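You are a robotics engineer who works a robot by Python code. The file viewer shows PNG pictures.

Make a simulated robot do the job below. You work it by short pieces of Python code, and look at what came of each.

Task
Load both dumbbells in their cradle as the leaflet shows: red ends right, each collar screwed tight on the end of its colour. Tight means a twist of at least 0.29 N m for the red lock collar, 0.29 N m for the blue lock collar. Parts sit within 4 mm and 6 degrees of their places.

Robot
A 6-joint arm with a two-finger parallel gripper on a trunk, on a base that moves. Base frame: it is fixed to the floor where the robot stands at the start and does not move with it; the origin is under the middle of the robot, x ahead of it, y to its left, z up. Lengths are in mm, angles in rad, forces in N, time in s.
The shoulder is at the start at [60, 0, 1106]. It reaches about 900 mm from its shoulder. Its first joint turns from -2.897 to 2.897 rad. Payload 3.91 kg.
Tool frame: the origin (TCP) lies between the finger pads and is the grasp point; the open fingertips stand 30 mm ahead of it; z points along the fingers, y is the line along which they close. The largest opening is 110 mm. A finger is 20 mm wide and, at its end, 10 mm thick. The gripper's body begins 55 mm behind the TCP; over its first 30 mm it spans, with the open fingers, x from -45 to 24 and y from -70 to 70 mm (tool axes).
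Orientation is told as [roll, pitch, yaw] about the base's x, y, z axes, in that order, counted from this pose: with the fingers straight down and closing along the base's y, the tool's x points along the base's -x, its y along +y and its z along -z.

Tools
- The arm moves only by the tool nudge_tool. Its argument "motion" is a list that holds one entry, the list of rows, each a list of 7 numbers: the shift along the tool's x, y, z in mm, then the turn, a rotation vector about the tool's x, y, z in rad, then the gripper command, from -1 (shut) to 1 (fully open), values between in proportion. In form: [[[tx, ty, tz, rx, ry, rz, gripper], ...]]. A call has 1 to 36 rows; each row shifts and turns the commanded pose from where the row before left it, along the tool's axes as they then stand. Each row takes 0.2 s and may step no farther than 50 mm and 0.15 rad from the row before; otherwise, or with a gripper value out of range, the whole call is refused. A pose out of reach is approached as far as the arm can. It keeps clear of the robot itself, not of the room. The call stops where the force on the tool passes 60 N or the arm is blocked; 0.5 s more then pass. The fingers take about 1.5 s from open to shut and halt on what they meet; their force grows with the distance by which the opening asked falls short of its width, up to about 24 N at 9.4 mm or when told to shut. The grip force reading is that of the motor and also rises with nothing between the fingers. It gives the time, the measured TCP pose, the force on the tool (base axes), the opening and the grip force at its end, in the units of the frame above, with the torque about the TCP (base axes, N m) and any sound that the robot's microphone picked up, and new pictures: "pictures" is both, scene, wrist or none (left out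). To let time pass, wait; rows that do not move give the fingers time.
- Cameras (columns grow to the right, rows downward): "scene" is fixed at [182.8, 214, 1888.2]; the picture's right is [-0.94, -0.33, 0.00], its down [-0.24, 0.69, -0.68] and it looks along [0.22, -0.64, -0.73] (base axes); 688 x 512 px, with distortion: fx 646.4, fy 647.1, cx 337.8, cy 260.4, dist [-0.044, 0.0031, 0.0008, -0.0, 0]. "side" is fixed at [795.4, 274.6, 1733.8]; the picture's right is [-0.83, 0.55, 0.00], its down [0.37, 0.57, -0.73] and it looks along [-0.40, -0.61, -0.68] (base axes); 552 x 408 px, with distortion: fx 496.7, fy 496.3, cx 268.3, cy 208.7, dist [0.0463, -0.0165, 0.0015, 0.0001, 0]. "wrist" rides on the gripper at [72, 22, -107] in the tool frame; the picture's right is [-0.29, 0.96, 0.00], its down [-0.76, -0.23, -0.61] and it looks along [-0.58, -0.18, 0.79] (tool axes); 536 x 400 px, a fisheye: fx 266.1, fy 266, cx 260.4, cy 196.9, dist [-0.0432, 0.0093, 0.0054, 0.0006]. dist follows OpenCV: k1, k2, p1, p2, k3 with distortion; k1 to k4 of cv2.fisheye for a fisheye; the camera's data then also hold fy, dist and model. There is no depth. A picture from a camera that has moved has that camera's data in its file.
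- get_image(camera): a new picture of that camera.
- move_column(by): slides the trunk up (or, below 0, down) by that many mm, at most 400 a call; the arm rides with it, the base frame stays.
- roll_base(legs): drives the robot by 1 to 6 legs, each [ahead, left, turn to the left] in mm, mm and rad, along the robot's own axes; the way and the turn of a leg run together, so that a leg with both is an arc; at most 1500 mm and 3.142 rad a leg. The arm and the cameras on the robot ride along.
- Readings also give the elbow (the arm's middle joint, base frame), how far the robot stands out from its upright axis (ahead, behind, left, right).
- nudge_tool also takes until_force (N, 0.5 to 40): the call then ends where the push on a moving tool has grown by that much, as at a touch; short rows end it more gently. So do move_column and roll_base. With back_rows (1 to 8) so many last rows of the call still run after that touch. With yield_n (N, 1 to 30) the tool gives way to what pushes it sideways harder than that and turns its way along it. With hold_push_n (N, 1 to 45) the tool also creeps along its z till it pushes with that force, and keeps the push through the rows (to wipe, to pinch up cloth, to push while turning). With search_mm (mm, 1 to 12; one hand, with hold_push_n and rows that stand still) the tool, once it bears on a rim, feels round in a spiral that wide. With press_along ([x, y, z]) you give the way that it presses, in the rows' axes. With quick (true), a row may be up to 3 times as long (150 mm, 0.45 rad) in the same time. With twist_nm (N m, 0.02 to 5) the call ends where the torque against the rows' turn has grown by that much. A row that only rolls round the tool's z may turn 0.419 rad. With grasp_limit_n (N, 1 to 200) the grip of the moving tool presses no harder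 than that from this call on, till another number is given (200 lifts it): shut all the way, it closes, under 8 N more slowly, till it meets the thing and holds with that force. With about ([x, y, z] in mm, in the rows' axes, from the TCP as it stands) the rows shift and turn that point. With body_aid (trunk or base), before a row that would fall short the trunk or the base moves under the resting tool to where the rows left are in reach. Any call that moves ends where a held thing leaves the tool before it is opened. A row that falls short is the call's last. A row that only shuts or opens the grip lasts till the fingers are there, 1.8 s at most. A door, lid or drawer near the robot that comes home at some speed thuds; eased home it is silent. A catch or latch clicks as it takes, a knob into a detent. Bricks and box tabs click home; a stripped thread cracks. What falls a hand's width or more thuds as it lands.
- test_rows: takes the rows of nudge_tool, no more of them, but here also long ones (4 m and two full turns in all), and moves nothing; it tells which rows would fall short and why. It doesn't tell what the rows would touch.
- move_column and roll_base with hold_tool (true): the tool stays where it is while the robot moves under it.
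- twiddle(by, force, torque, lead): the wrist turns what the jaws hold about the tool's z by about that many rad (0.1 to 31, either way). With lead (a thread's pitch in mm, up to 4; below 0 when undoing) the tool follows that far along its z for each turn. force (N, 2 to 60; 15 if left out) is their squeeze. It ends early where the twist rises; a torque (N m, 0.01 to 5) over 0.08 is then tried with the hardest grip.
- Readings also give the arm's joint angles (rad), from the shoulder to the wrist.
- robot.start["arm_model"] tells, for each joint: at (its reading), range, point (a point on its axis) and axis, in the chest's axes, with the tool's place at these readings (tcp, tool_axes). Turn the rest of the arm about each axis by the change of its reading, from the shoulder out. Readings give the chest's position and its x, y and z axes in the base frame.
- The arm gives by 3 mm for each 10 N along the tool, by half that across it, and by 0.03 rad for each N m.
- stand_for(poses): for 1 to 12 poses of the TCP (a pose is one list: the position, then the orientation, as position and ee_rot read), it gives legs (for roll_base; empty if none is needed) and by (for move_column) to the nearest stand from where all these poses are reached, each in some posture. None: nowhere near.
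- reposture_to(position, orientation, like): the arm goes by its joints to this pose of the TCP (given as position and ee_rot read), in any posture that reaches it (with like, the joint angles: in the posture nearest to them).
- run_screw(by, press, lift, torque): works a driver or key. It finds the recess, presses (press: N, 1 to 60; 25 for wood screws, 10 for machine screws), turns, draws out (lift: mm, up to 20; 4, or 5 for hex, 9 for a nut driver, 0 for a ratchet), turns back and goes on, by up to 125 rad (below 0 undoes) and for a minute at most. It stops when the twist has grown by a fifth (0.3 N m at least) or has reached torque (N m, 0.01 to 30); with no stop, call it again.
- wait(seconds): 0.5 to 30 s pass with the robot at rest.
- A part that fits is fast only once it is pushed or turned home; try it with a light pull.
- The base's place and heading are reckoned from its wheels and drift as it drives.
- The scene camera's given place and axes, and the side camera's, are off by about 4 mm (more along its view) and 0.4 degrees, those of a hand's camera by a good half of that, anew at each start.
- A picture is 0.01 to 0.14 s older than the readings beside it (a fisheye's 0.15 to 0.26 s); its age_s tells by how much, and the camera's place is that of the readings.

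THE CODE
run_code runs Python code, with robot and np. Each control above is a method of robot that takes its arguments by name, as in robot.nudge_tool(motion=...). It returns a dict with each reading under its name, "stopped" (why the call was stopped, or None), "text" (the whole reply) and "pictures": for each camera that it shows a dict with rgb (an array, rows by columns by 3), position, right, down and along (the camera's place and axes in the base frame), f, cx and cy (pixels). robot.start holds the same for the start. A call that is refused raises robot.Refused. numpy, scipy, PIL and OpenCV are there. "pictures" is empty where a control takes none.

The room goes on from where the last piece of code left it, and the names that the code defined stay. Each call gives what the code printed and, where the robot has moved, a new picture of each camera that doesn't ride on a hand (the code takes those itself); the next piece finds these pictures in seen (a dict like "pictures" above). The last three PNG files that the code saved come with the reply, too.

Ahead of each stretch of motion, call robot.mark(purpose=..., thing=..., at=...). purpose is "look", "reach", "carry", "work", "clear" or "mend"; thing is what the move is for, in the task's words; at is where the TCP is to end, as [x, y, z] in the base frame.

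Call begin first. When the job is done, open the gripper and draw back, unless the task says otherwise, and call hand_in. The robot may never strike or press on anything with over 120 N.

Request:
begin()

```text
The code runs in /workdir/runs/start0.
time_s: 0.0
position: [450.1, 110.2, 1149.7]
ee_rot: [-0.001, -0.001, 0.002]
force: [-0.7, -0.2, 0.8]
moment: [0.04, 0.0, 0.03]
grip_width: 110.0
grasp_force: 0.1
joint angles: [-0.278, 0.325, 0.0, 1.491, 0.0, 1.325, 0.278]
elbow: [143.0, 23.4, 1461.3]
trunk travel left (down, up): [-546.0, 44.0]
robot x, y, heading: [0.9, -1.8, 0.002]
stands out: [498.0, 296.0, 296.0, 296.0]
chest position: [-0.2, -0.5, 1110.7]
chest axes: [[1.0, 0.0001, 0.0009], [-0.0001, 1.0, 0.0005], [-0.0009, -0.0005, 1.0]]
at 0 s; pictures: scene, side
```

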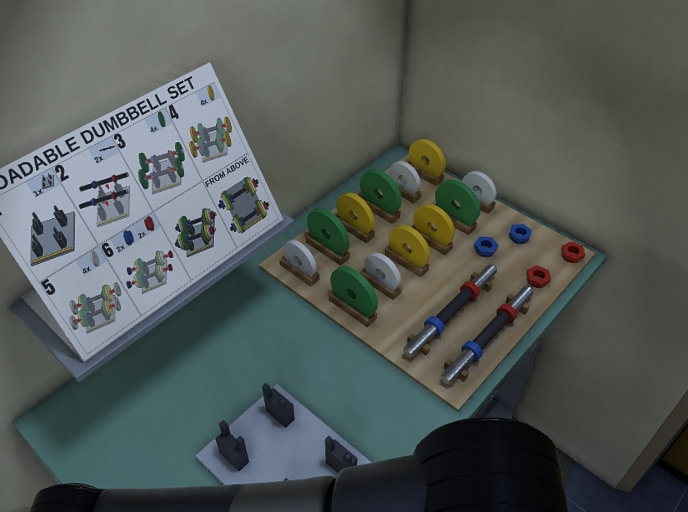

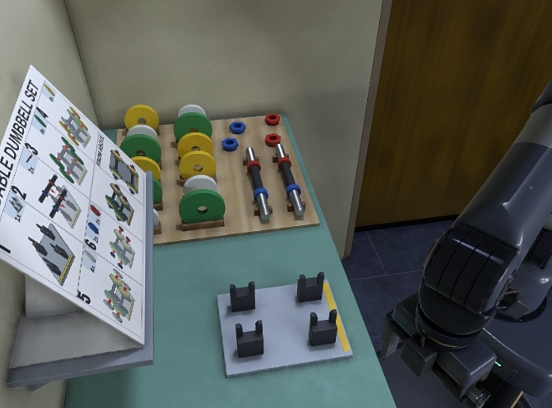

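```python
import os, cv2, json
from PIL import Image
print(os.getcwd())
print(robot.start.keys())
print(robot.start['text'])
print(robot.start['arm_model'])
P={}
for c in ['scene','side','wrist']:
    r=robot.get_image(camera=c)
    p=r['pictures'][c]
    P[c]=p
    print(c,{k:v for k,v in p.items() if k!='rgb'})
def save(name,rgb,box=None,s=1):
    im=Image.fromarray(np.asarray(rgb,dtype=np.uint8))
    if box: im=im.crop(box)
    if s!=1: im=im.resize((int(im.width*s),int(im.height*s)),Image.LANCZOS)
    im.save(name)
save('leaf.png',P['scene']['rgb'],(0,50,300,380),4)
save('tray.png',P['scene']['rgb'],(250,120,620,420),3.5)
save('wr.png',P['wrist']['rgb'],None,2)
```

```text
/workdir/runs/start0
dict_keys(['stopped', 'text', 'time_s', 'position', 'ee_rot', 'force', 'moment', 'grip_width', 'grasp_force', 'joint angles', 'elbow', 'trunk travel left (down, up)', 'robot x, y, heading', 'stands out', 'chest position', 'chest axes', 'pictures', 'arm_model'])
time_s: 0.0
position: [450.1, 110.2, 1149.7]
ee_rot: [-0.001, -0.001, 0.002]
force: [-0.7, -0.2, 0.8]
moment: [0.04, 0.0, 0.03]
grip_width: 110.0
grasp_force: 0.1
joint angles: [-0.278, 0.325, 0.0, 1.491, 0.0, 1.325, 0.278]
elbow: [143.0, 23.4, 1461.3]
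trunk travel left (down, up): [-546.0, 44.0]
robot x, y, heading: [0.9, -1.8, 0.002]
stands out: [498.0, 296.0, 296.0, 296.0]
chest position: [-0.2, -0.5, 1110.7]
chest axes: [[1.0, 0.0001, 0.0009], [-0.0001, 1.0, 0.0005], [-0.0009, -0.0005, 1.0]]
{'at': [-0.27751, 0.3255, 0.0, 1.49138, 0.0, 1.3247, 0.27751], 'range': [[-2.86234, 2.86234], [-1.46608, 2.05949], [0.0, 0.0], [0.03491, 2.6529], [-2.86234, 2.86234], [-2.00713, 2.00713], [-3.00197, 3.00197]], 'point': [[60.8, 0.5, -171.2], [61.0, 0.6, -5.6], [94.7, 10.2, 97.9], [145.9, 24.9, 348.8], [239.1, 51.4, 293.5], [452.2, 112.1, 237.6], [452.1, 112.1, 167.6]], 'axis': [[-0.0009, -0.0005, -1.0], [-0.274, 0.9617, -0.0003], [0.0, 0.0, 0.0], [-0.274, 0.9617, -0.0003], [0.9325, 0.2657, -0.2445], [-0.2741, 0.9617, -0.0003], [-0.0009, -0.0006, -1.0]], 'slides': [False, False, False, False, False, False, False], 'tcp': [452.0, 112.0, 32.6], 'tool_axes': [[-1.0, 0.0, 0.0009], [0.0, 1.0, -0.0006], [-0.0009, -0.0006, -1.0]]}
scene {'position': array([ 182.8,  214. , 1888.2]), 'right': array([-0.9446, -0.3281,  0.    ]), 'down': array([-0.2407,  0.693 , -0.6795]), 'along': array([ 0.223 , -0.6419, -0.7336]), 'f': 646.4, 'cx': 337.8, 'cy': 260.4, 'fy': 647.1, 'dist': array([-0.044 ,  0.0031,  0.0008, -0.    ,  0.    ]), 'model': 'radial', 'age_s': 0.073}
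side {'position': array([ 795.4,  274.6, 1733.8]), 'right': array([-0.8346,  0.5508,  0.    ]), 'down': array([ 0.374 ,  0.5667, -0.7342]), 'along': array([-0.4044, -0.6128, -0.679 ]), 'f': 496.7, 'cx': 268.3, 'cy': 208.7, 'fy': 496.3, 'dist': array([ 0.0463, -0.0165,  0.0015,  0.0001,  0.    ]), 'model': 'radial', 'age_s': 0.046}
wrist {'position': array([ 377.7,  132.2, 1256.6]), 'right': array([2.906e-01, 9.568e-01, 8.000e-04]), 'down': array([ 0.7597, -0.2313,  0.6077]), 'along': array([ 0.5818, -0.176 , -0.7941]), 'f': 266.1, 'cx': 260.4, 'cy': 196.9, 'fy': 266.0, 'dist': array([-0.0432,  0.0093,  0.0054,  0.0006]), 'model': 'fisheye', 'age_s': 0.171}
at 0 s; pictures: leaf.png, tray.png, wr.png
```

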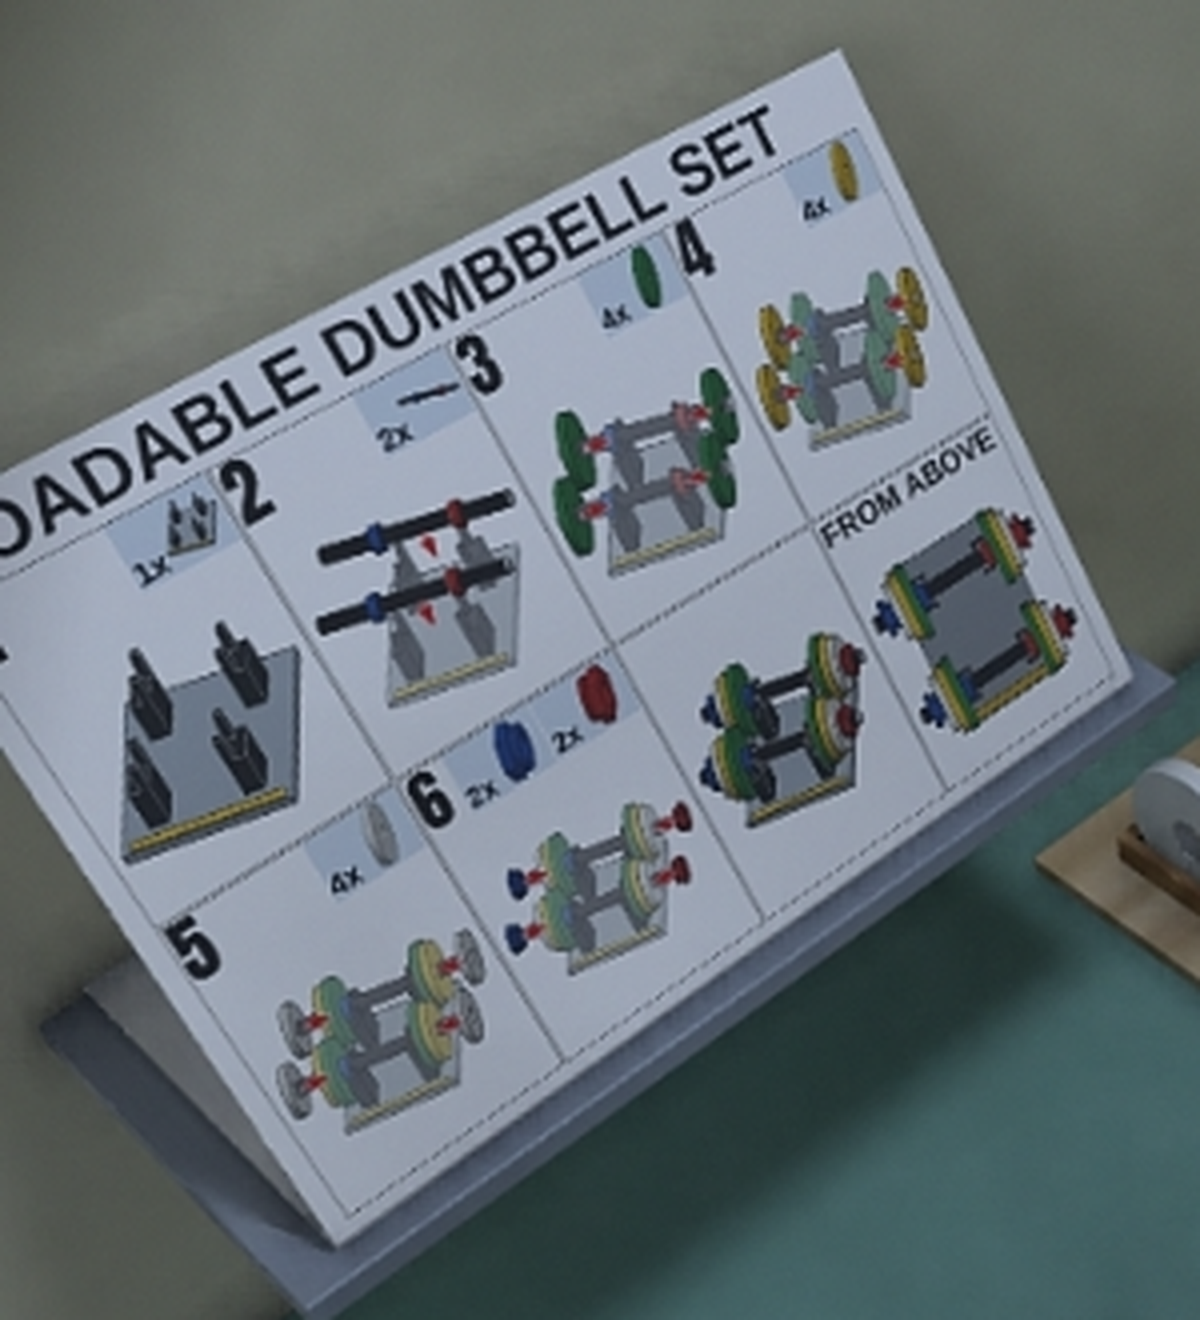

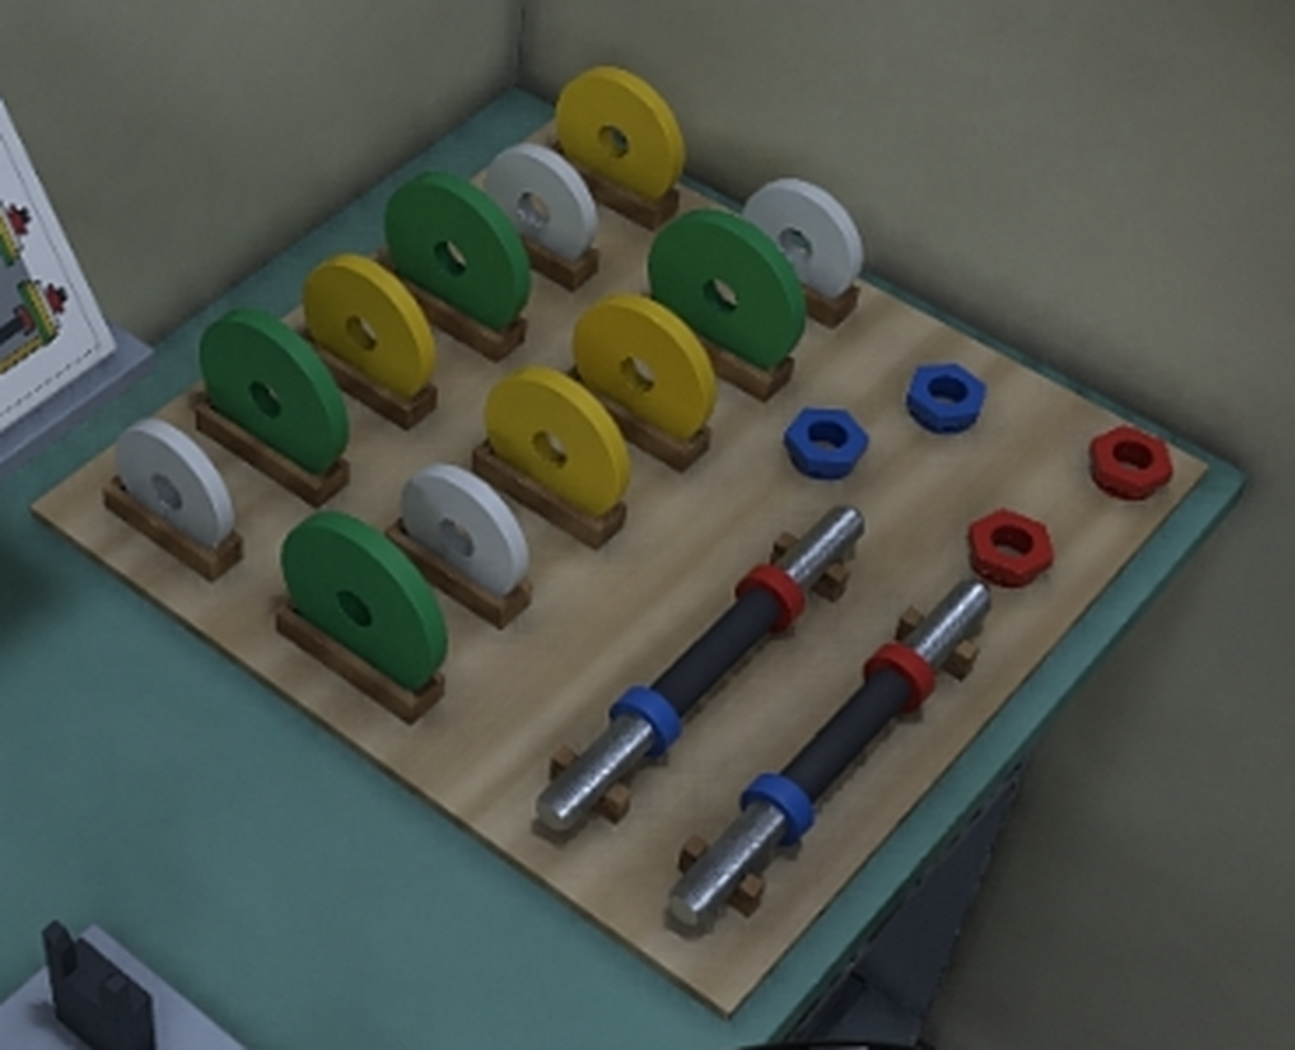

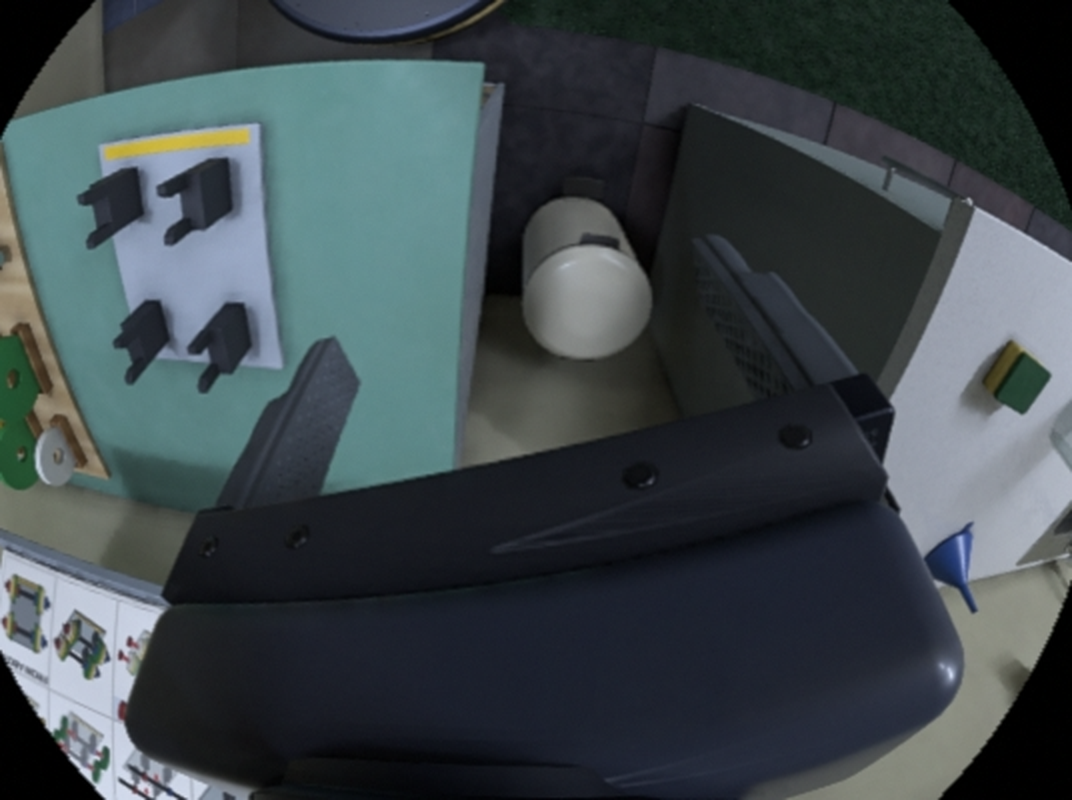

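```python
from scipy.spatial.transform import Rotation as Rot
from scipy.optimize import least_squares
def avg(c,n=8):
    acc=None
    for i in range(n):
        p=robot.get_image(camera=c)['pictures'][c]
        acc=p['rgb'].astype(float) if acc is None else acc+p['rgb']
    q=dict(p); q['rgb']=np.clip(acc/n,0,255).round().astype(np.uint8); q['f32']=(acc/n).astype(np.float32)
    return q
def Kmat(p): return np.array([[p['f'],0,p['cx']],[0,p['fy'],p['cy']],[0,0,1.]])
def Rc(p):
    R=np.array([p['right'],p['down'],p['along']],float)
    u,_,vt=np.linalg.svd(R); return u@vt
def proj(p,X):
    X=np.atleast_2d(np.array(X,float)); Xc=(X-p['position'])@Rc(p).T
    if p['model']=='fisheye':
        r=np.hypot(Xc[:,0],Xc[:,1]); th=np.arctan2(r,Xc[:,2]); k=p['dist']
        td=th*(1+k[0]*th**2+k[1]*th**4+k[2]*th**6+k[3]*th**8)
        s=td/np.maximum(r,1e-9)
        return np.c_[p['f']*Xc[:,0]*s+p['cx'],p['fy']*Xc[:,1]*s+p['cy']]
    x=Xc[:,0]/Xc[:,2];y=Xc[:,1]/Xc[:,2];k1,k2,p1,p2,k3=p['dist'];r2=x*x+y*y
    d=1+k1*r2+k2*r2**2+k3*r2**3
    xd=x*d+2*p1*x*y+p2*(r2+2*x*x); yd=y*d+p1*(r2+2*y*y)+2*p2*x*y
    return np.c_[p['f']*xd+p['cx'],p['fy']*yd+p['cy']]
def ray(p,uv):
    uv=np.array(uv,float).reshape(-1,2)
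    if p['model']=='fisheye':
        x=(uv[:,0]-p['cx'])/p['f'];y=(uv[:,1]-p['cy'])/p['fy'];td=np.hypot(x,y);th=td.copy();k=p['dist']
        for i in range(30):
            f=th*(1+k[0]*th**2+k[1]*th**4+k[2]*th**6+k[3]*th**8)-td
            df=1+3*k[0]*th**2+5*k[1]*th**4+7*k[2]*th**6+9*k[3]*th**8
            th-=f/df
        s=np.sin(th)/np.maximum(td,1e-9); d=np.c_[x*s,y*s,np.cos(th)]
    else:
        n=cv2.undistortPoints(uv.reshape(-1,1,2),Kmat(p),np.array(p['dist'],float)).reshape(-1,2)
        d=np.c_[n,np.ones(len(n))]; d/=np.linalg.norm(d,axis=1)[:,None]
    return d@Rc(p)
def onz(p,uv,z):
    d=ray(p,uv); t=(z-p['position'][2])/d[:,2]; return p['position']+d*t[:,None]
def tri(obs):
    A=np.zeros((3,3));b=np.zeros(3)
    for p,uv in obs:
        d=ray(p,uv)[0];M=np.eye(3)-np.outer(d,d);A+=M;b+=M@p['position']
    X=np.linalg.solve(A,b)
    return X,[np.round(proj(p,X)[0]-uv,1) for p,uv in obs]
A0={c:avg(c,10) for c in ['scene','side','wrist']}
def grid(name,p,box,s,pts=None,step=10,gamma=1.0):
    rgb=p['rgb'] if isinstance(p,dict) else p
    x0,y0,x1,y1=box
    M=np.array([[s,0,-(x0-0.5)*s-0.5],[0,s,-(y0-0.5)*s-0.5]],float)
    im=cv2.warpAffine(rgb,M,(int((x1-x0)*s),int((y1-y0)*s)),flags=cv2.INTER_CUBIC)
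    if gamma!=1: im=(255*(im/255.)**gamma).astype(np.uint8)
    im=np.ascontiguousarray(im)
    f=lambda u,v:(int(round(M[0,0]*u+M[0,2])),int(round(M[1,1]*v+M[1,2])))
    if step:
        for u in range((x0//step+1)*step,x1,step):
            a=f(u,y0)[0]; cv2.line(im,(a,0),(a,8),(255,255,0),1)
            if u%(2*step)==0: cv2.putText(im,str(u),(a-12,22),0,0.42,(255,255,0),1)
        for v in range((y0//step+1)*step,y1,step):
            a=f(x0,v)[1]; cv2.line(im,(0,a),(8,a),(255,255,0),1)
            if v%(2*step)==0: cv2.putText(im,str(v),(10,a+4),0,0.42,(255,255,0),1)
    if pts is not None:
        for u,v in pts:
            if abs(u)<5000 and abs(v)<5000: cv2.circle(im,f(u,v),1,(255,0,255),-1)
    if name: Image.fromarray(im).save(name)
    return im
# rectify the leaflet
src=np.float32([[210.5,62],[283,218],[84,361],[-62,196]])
W,H=1500,1000
Hm=cv2.getPerspectiveTransform(src,np.float32([[W,0],[W,H],[0,H],[0,0]]))
im=cv2.warpPerspective(A0['scene']['rgb'],Hm,(W,H),flags=cv2.INTER_CUBIC)
Image.fromarray((255*(im/255.)**0.8).astype(np.uint8)).save('leaf.png')
grid('side1.png',A0['side'],(110,90,340,260),6)
grid('side2.png',A0['side'],(200,255,370,390),7,gamma=0.7)
```

```text
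at 0 s; pictures: leaf.png, side1.png, side2.png
```

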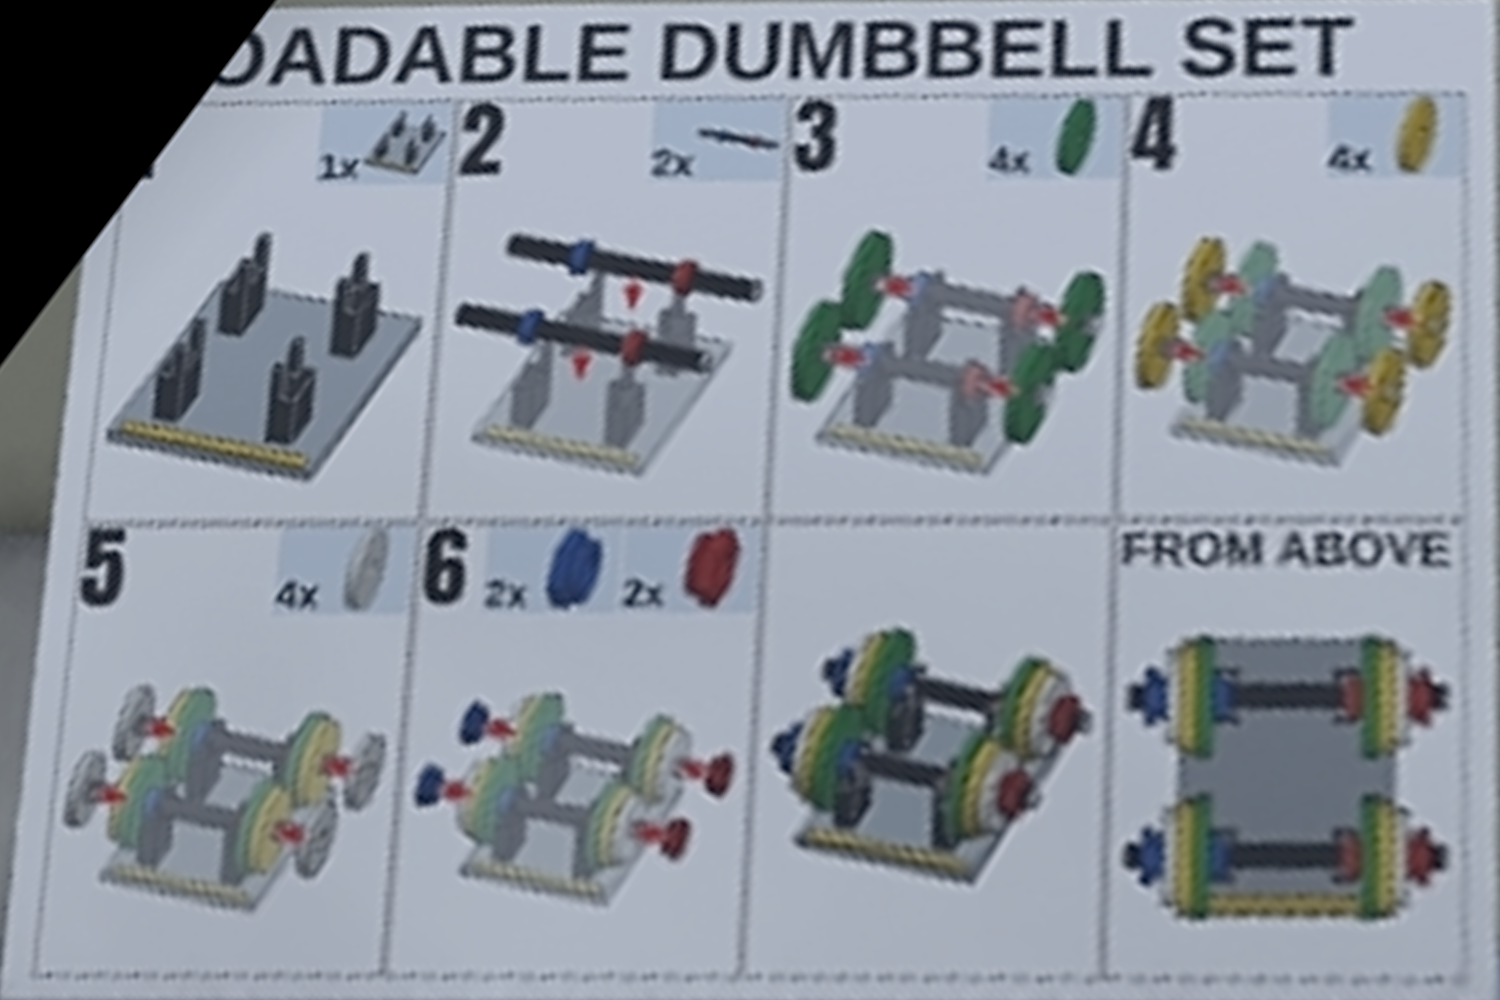

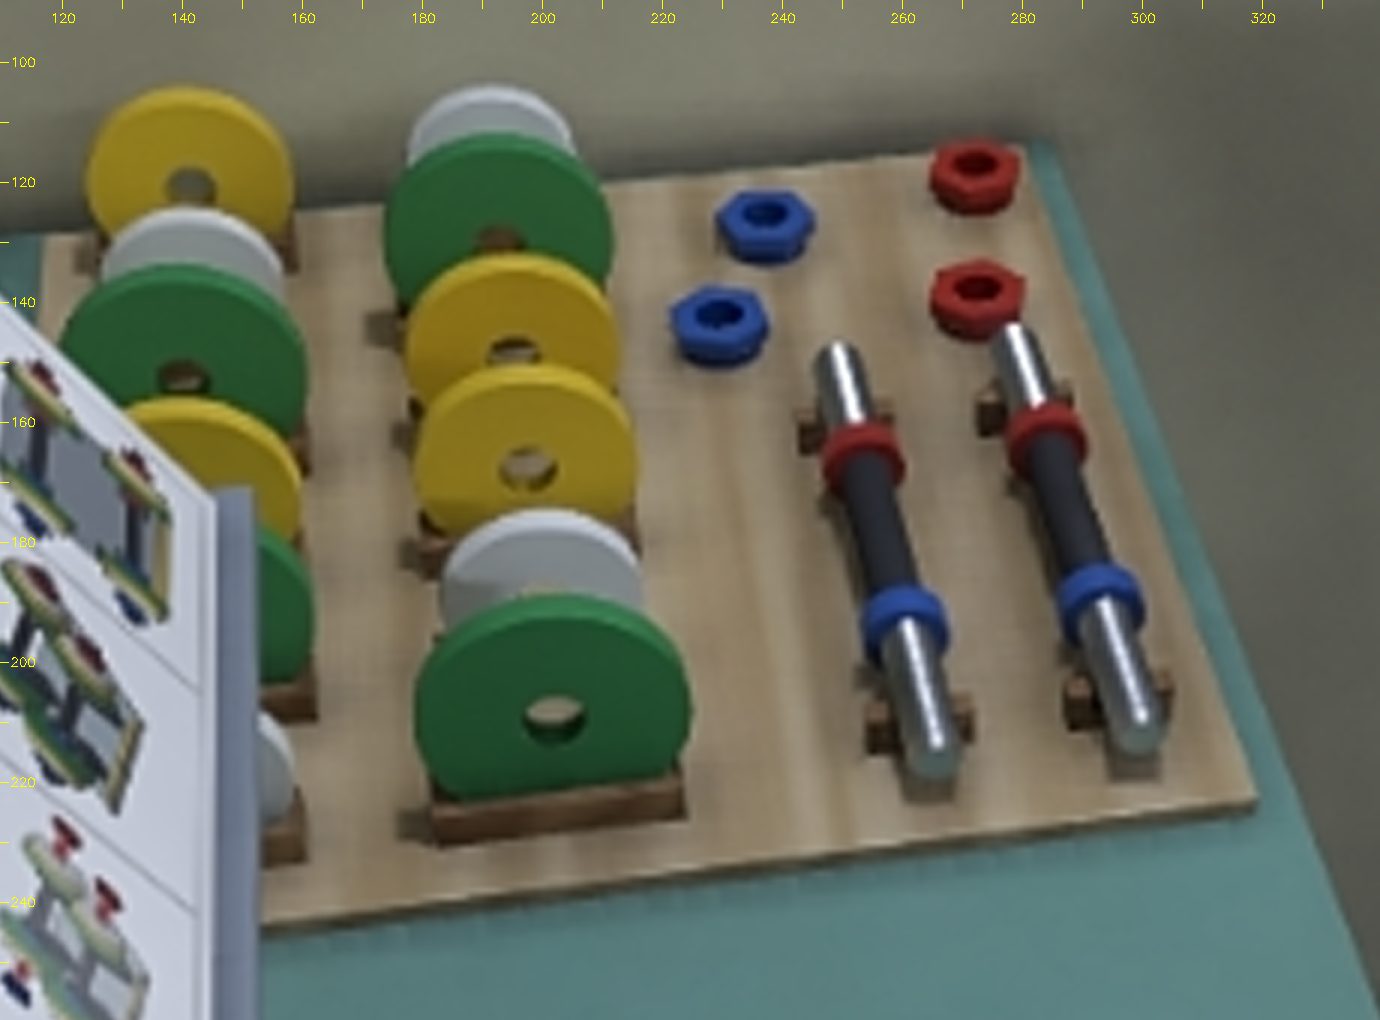

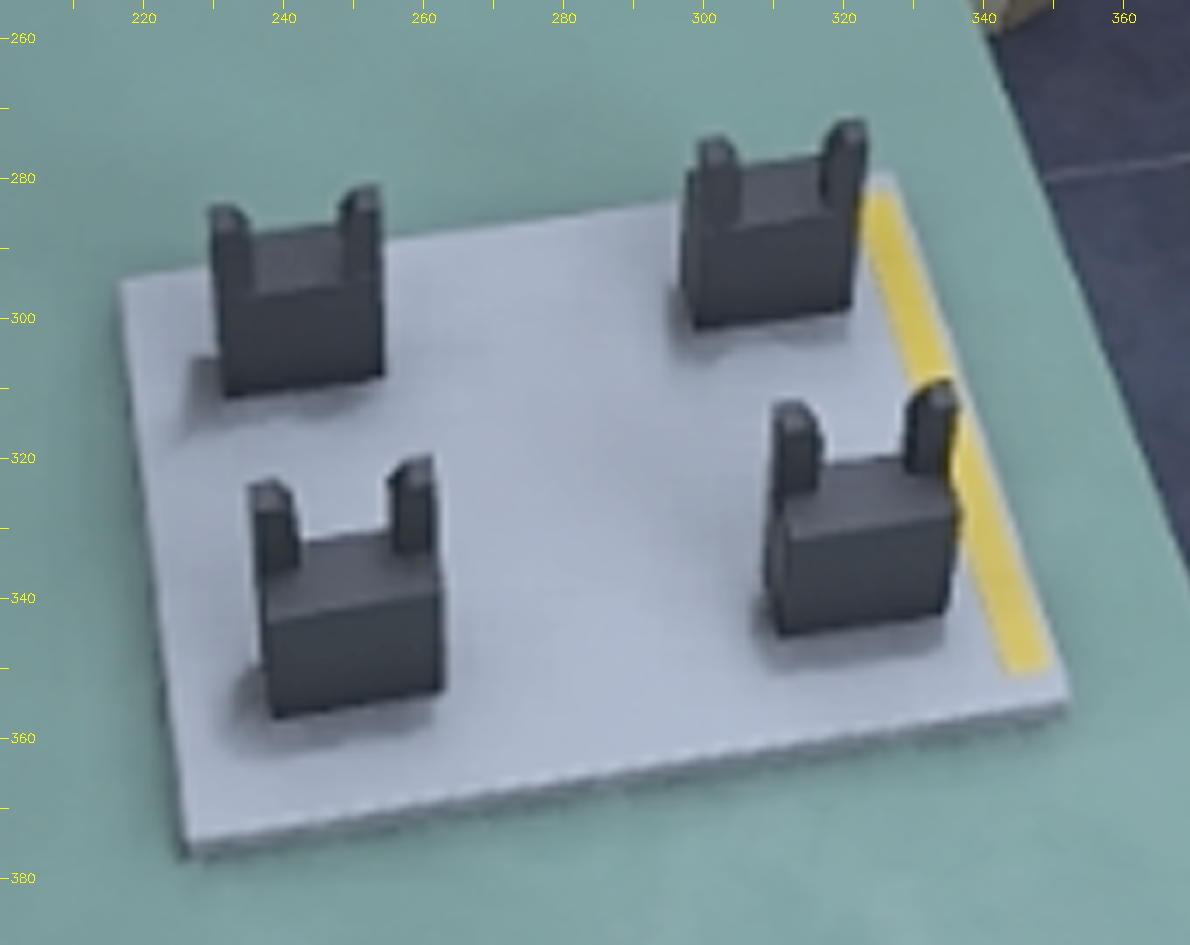

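```python
grid('sc1.png',A0['scene'],(250,125,510,335),5.5,gamma=0.8)
grid('sc2.png',A0['scene'],(390,210,620,420),6,gamma=0.8)
grid('sc3.png',A0['scene'],(180,370,390,500),7,gamma=0.6)
```

```text
at 0 s; pictures: sc1.png, sc2.png, sc3.png
```

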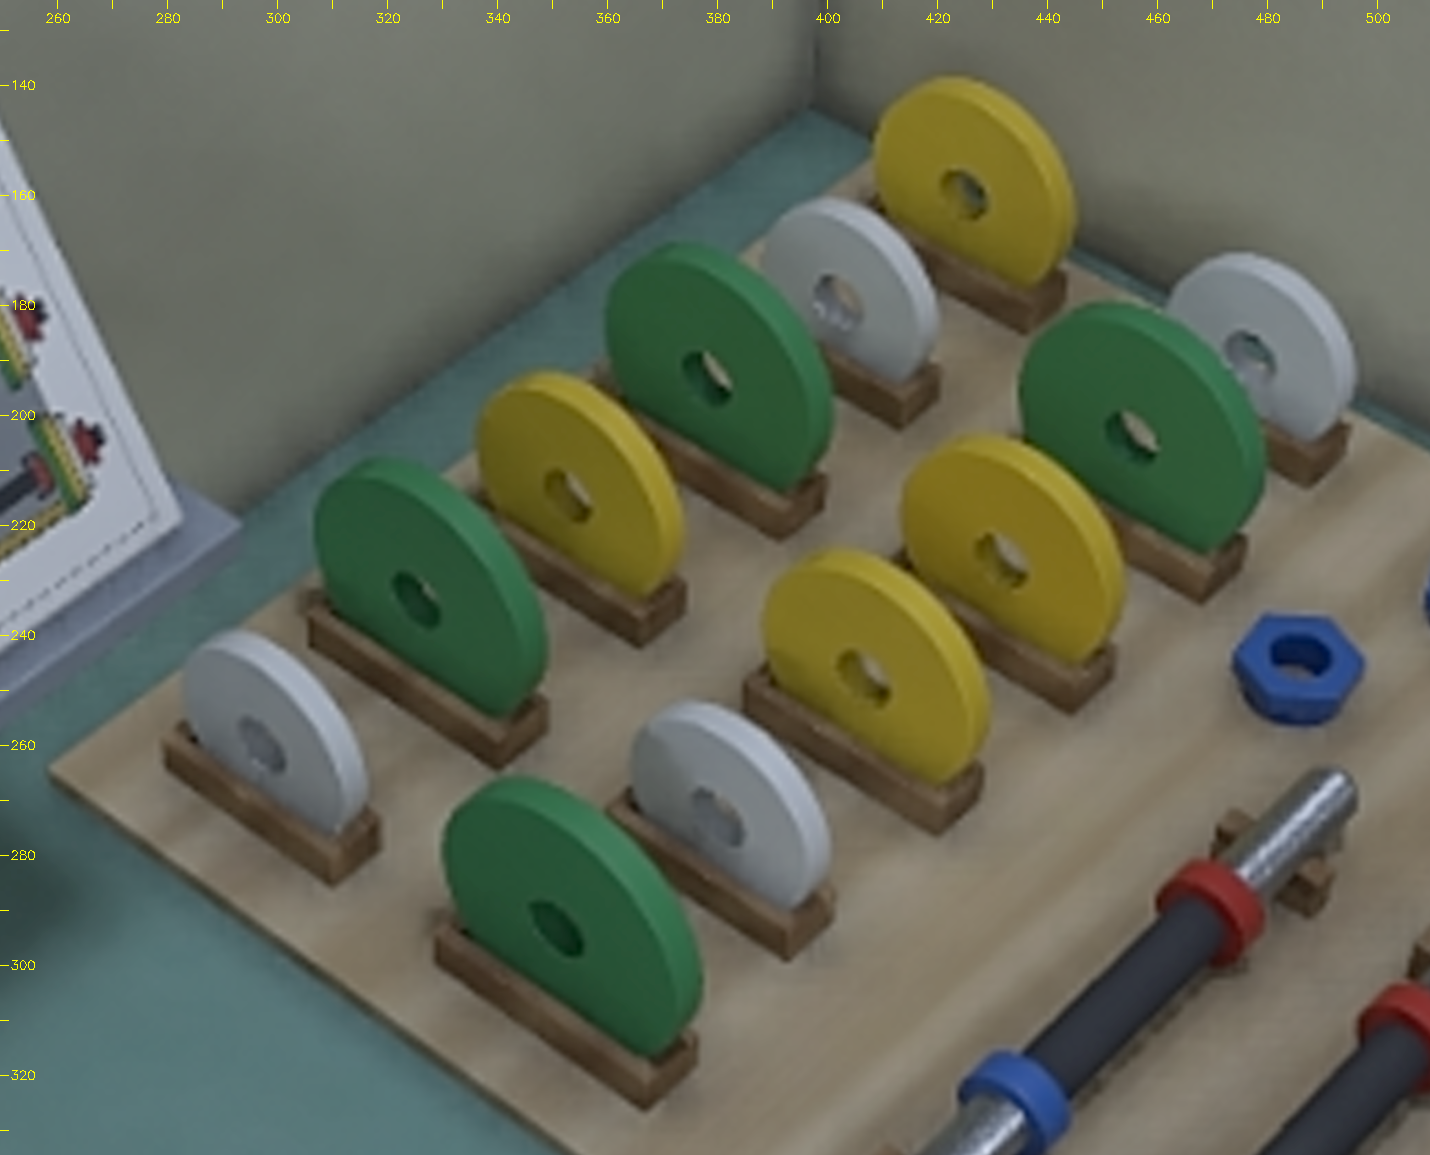

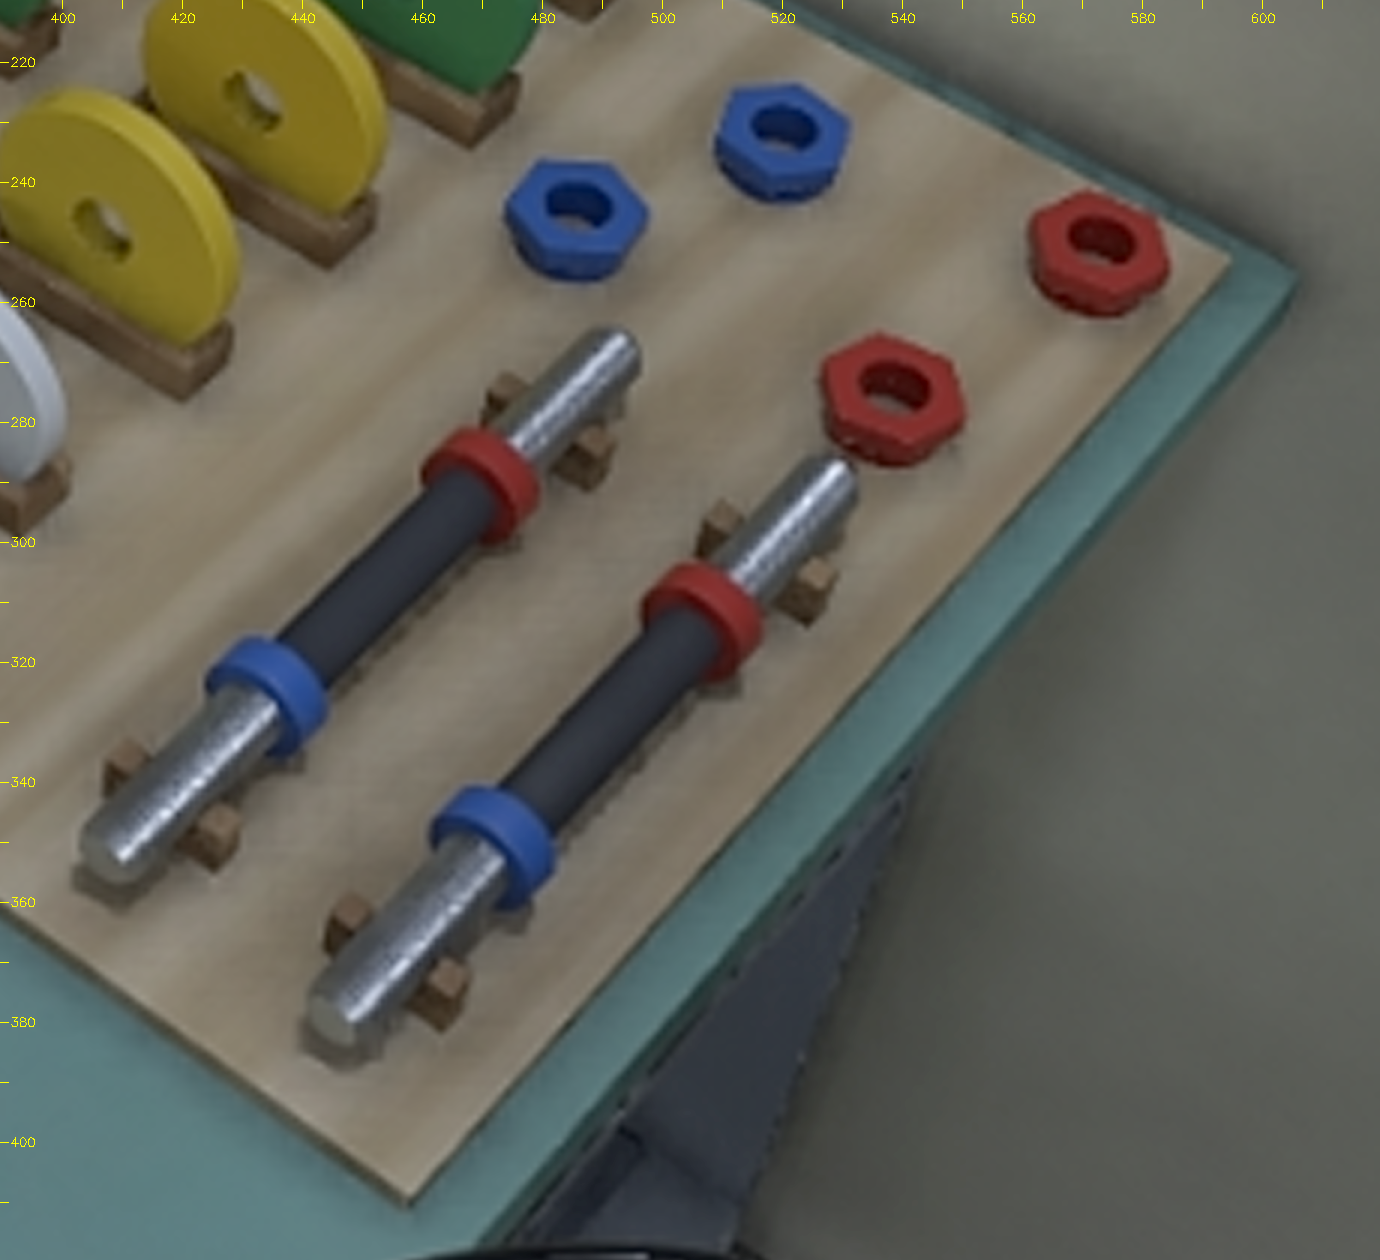

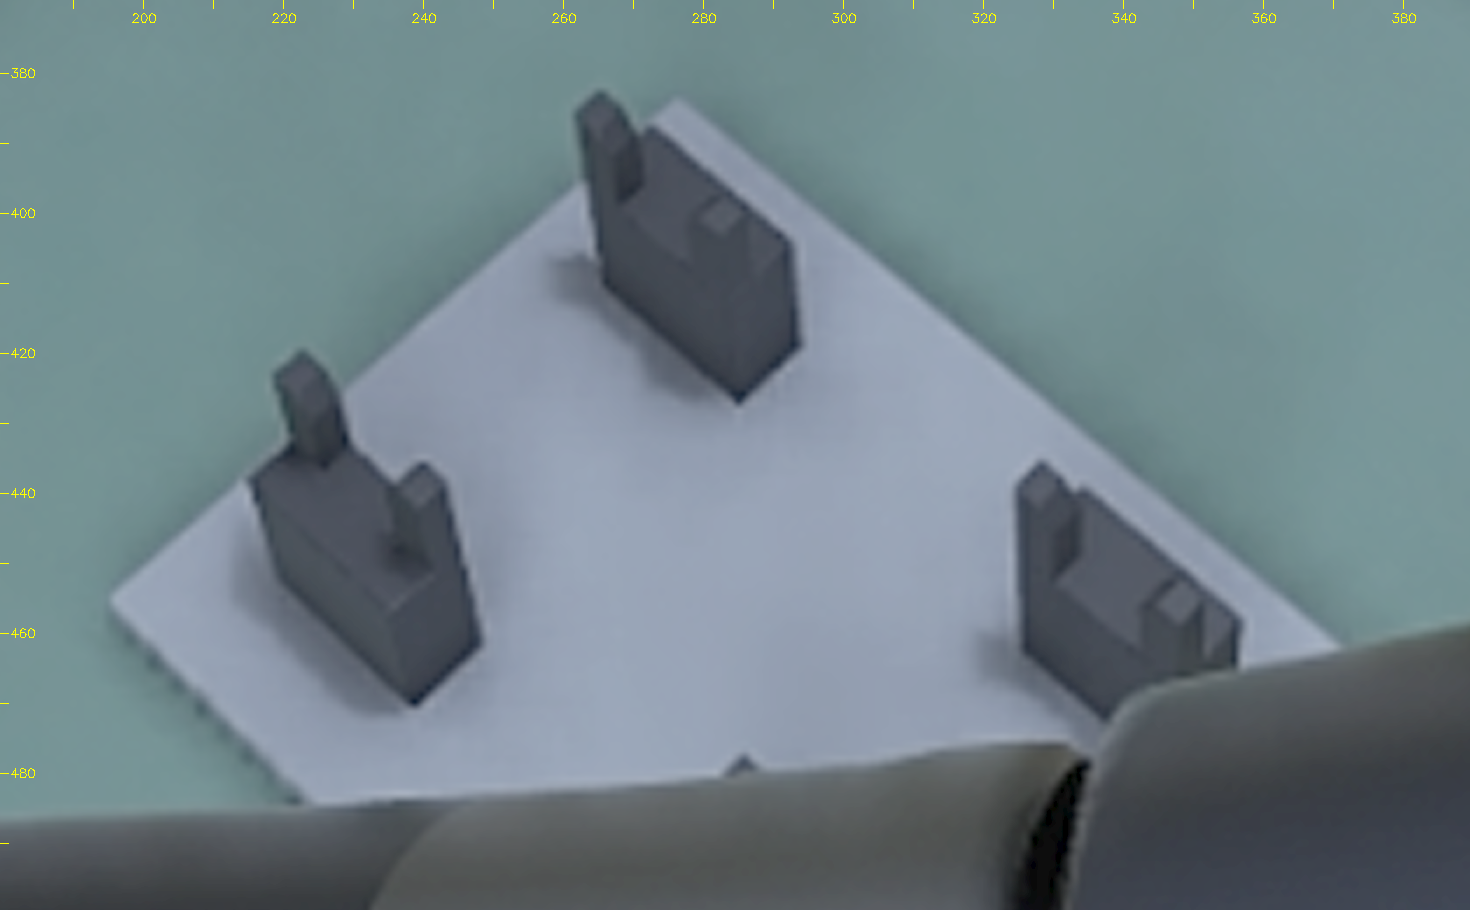

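```python
grid('w1.png',A0['wrist'],(0,40,170,260),5.5,gamma=0.7)
im=cv2.warpPerspective(A0['scene']['rgb'],np.array([[2,0,-1500],[0,2,-1000],[0,0,1.]])@Hm,(1500,1000),flags=cv2.INTER_CUBIC)
Image.fromarray((255*(im/255.)**0.7).astype(np.uint8)).save('leaf.png')
grid('side3.png',A0['side'],(0,50,180,400),3.5,gamma=0.9)
```

```text
at 0 s; pictures: w1.png, leaf.png, side3.png
```

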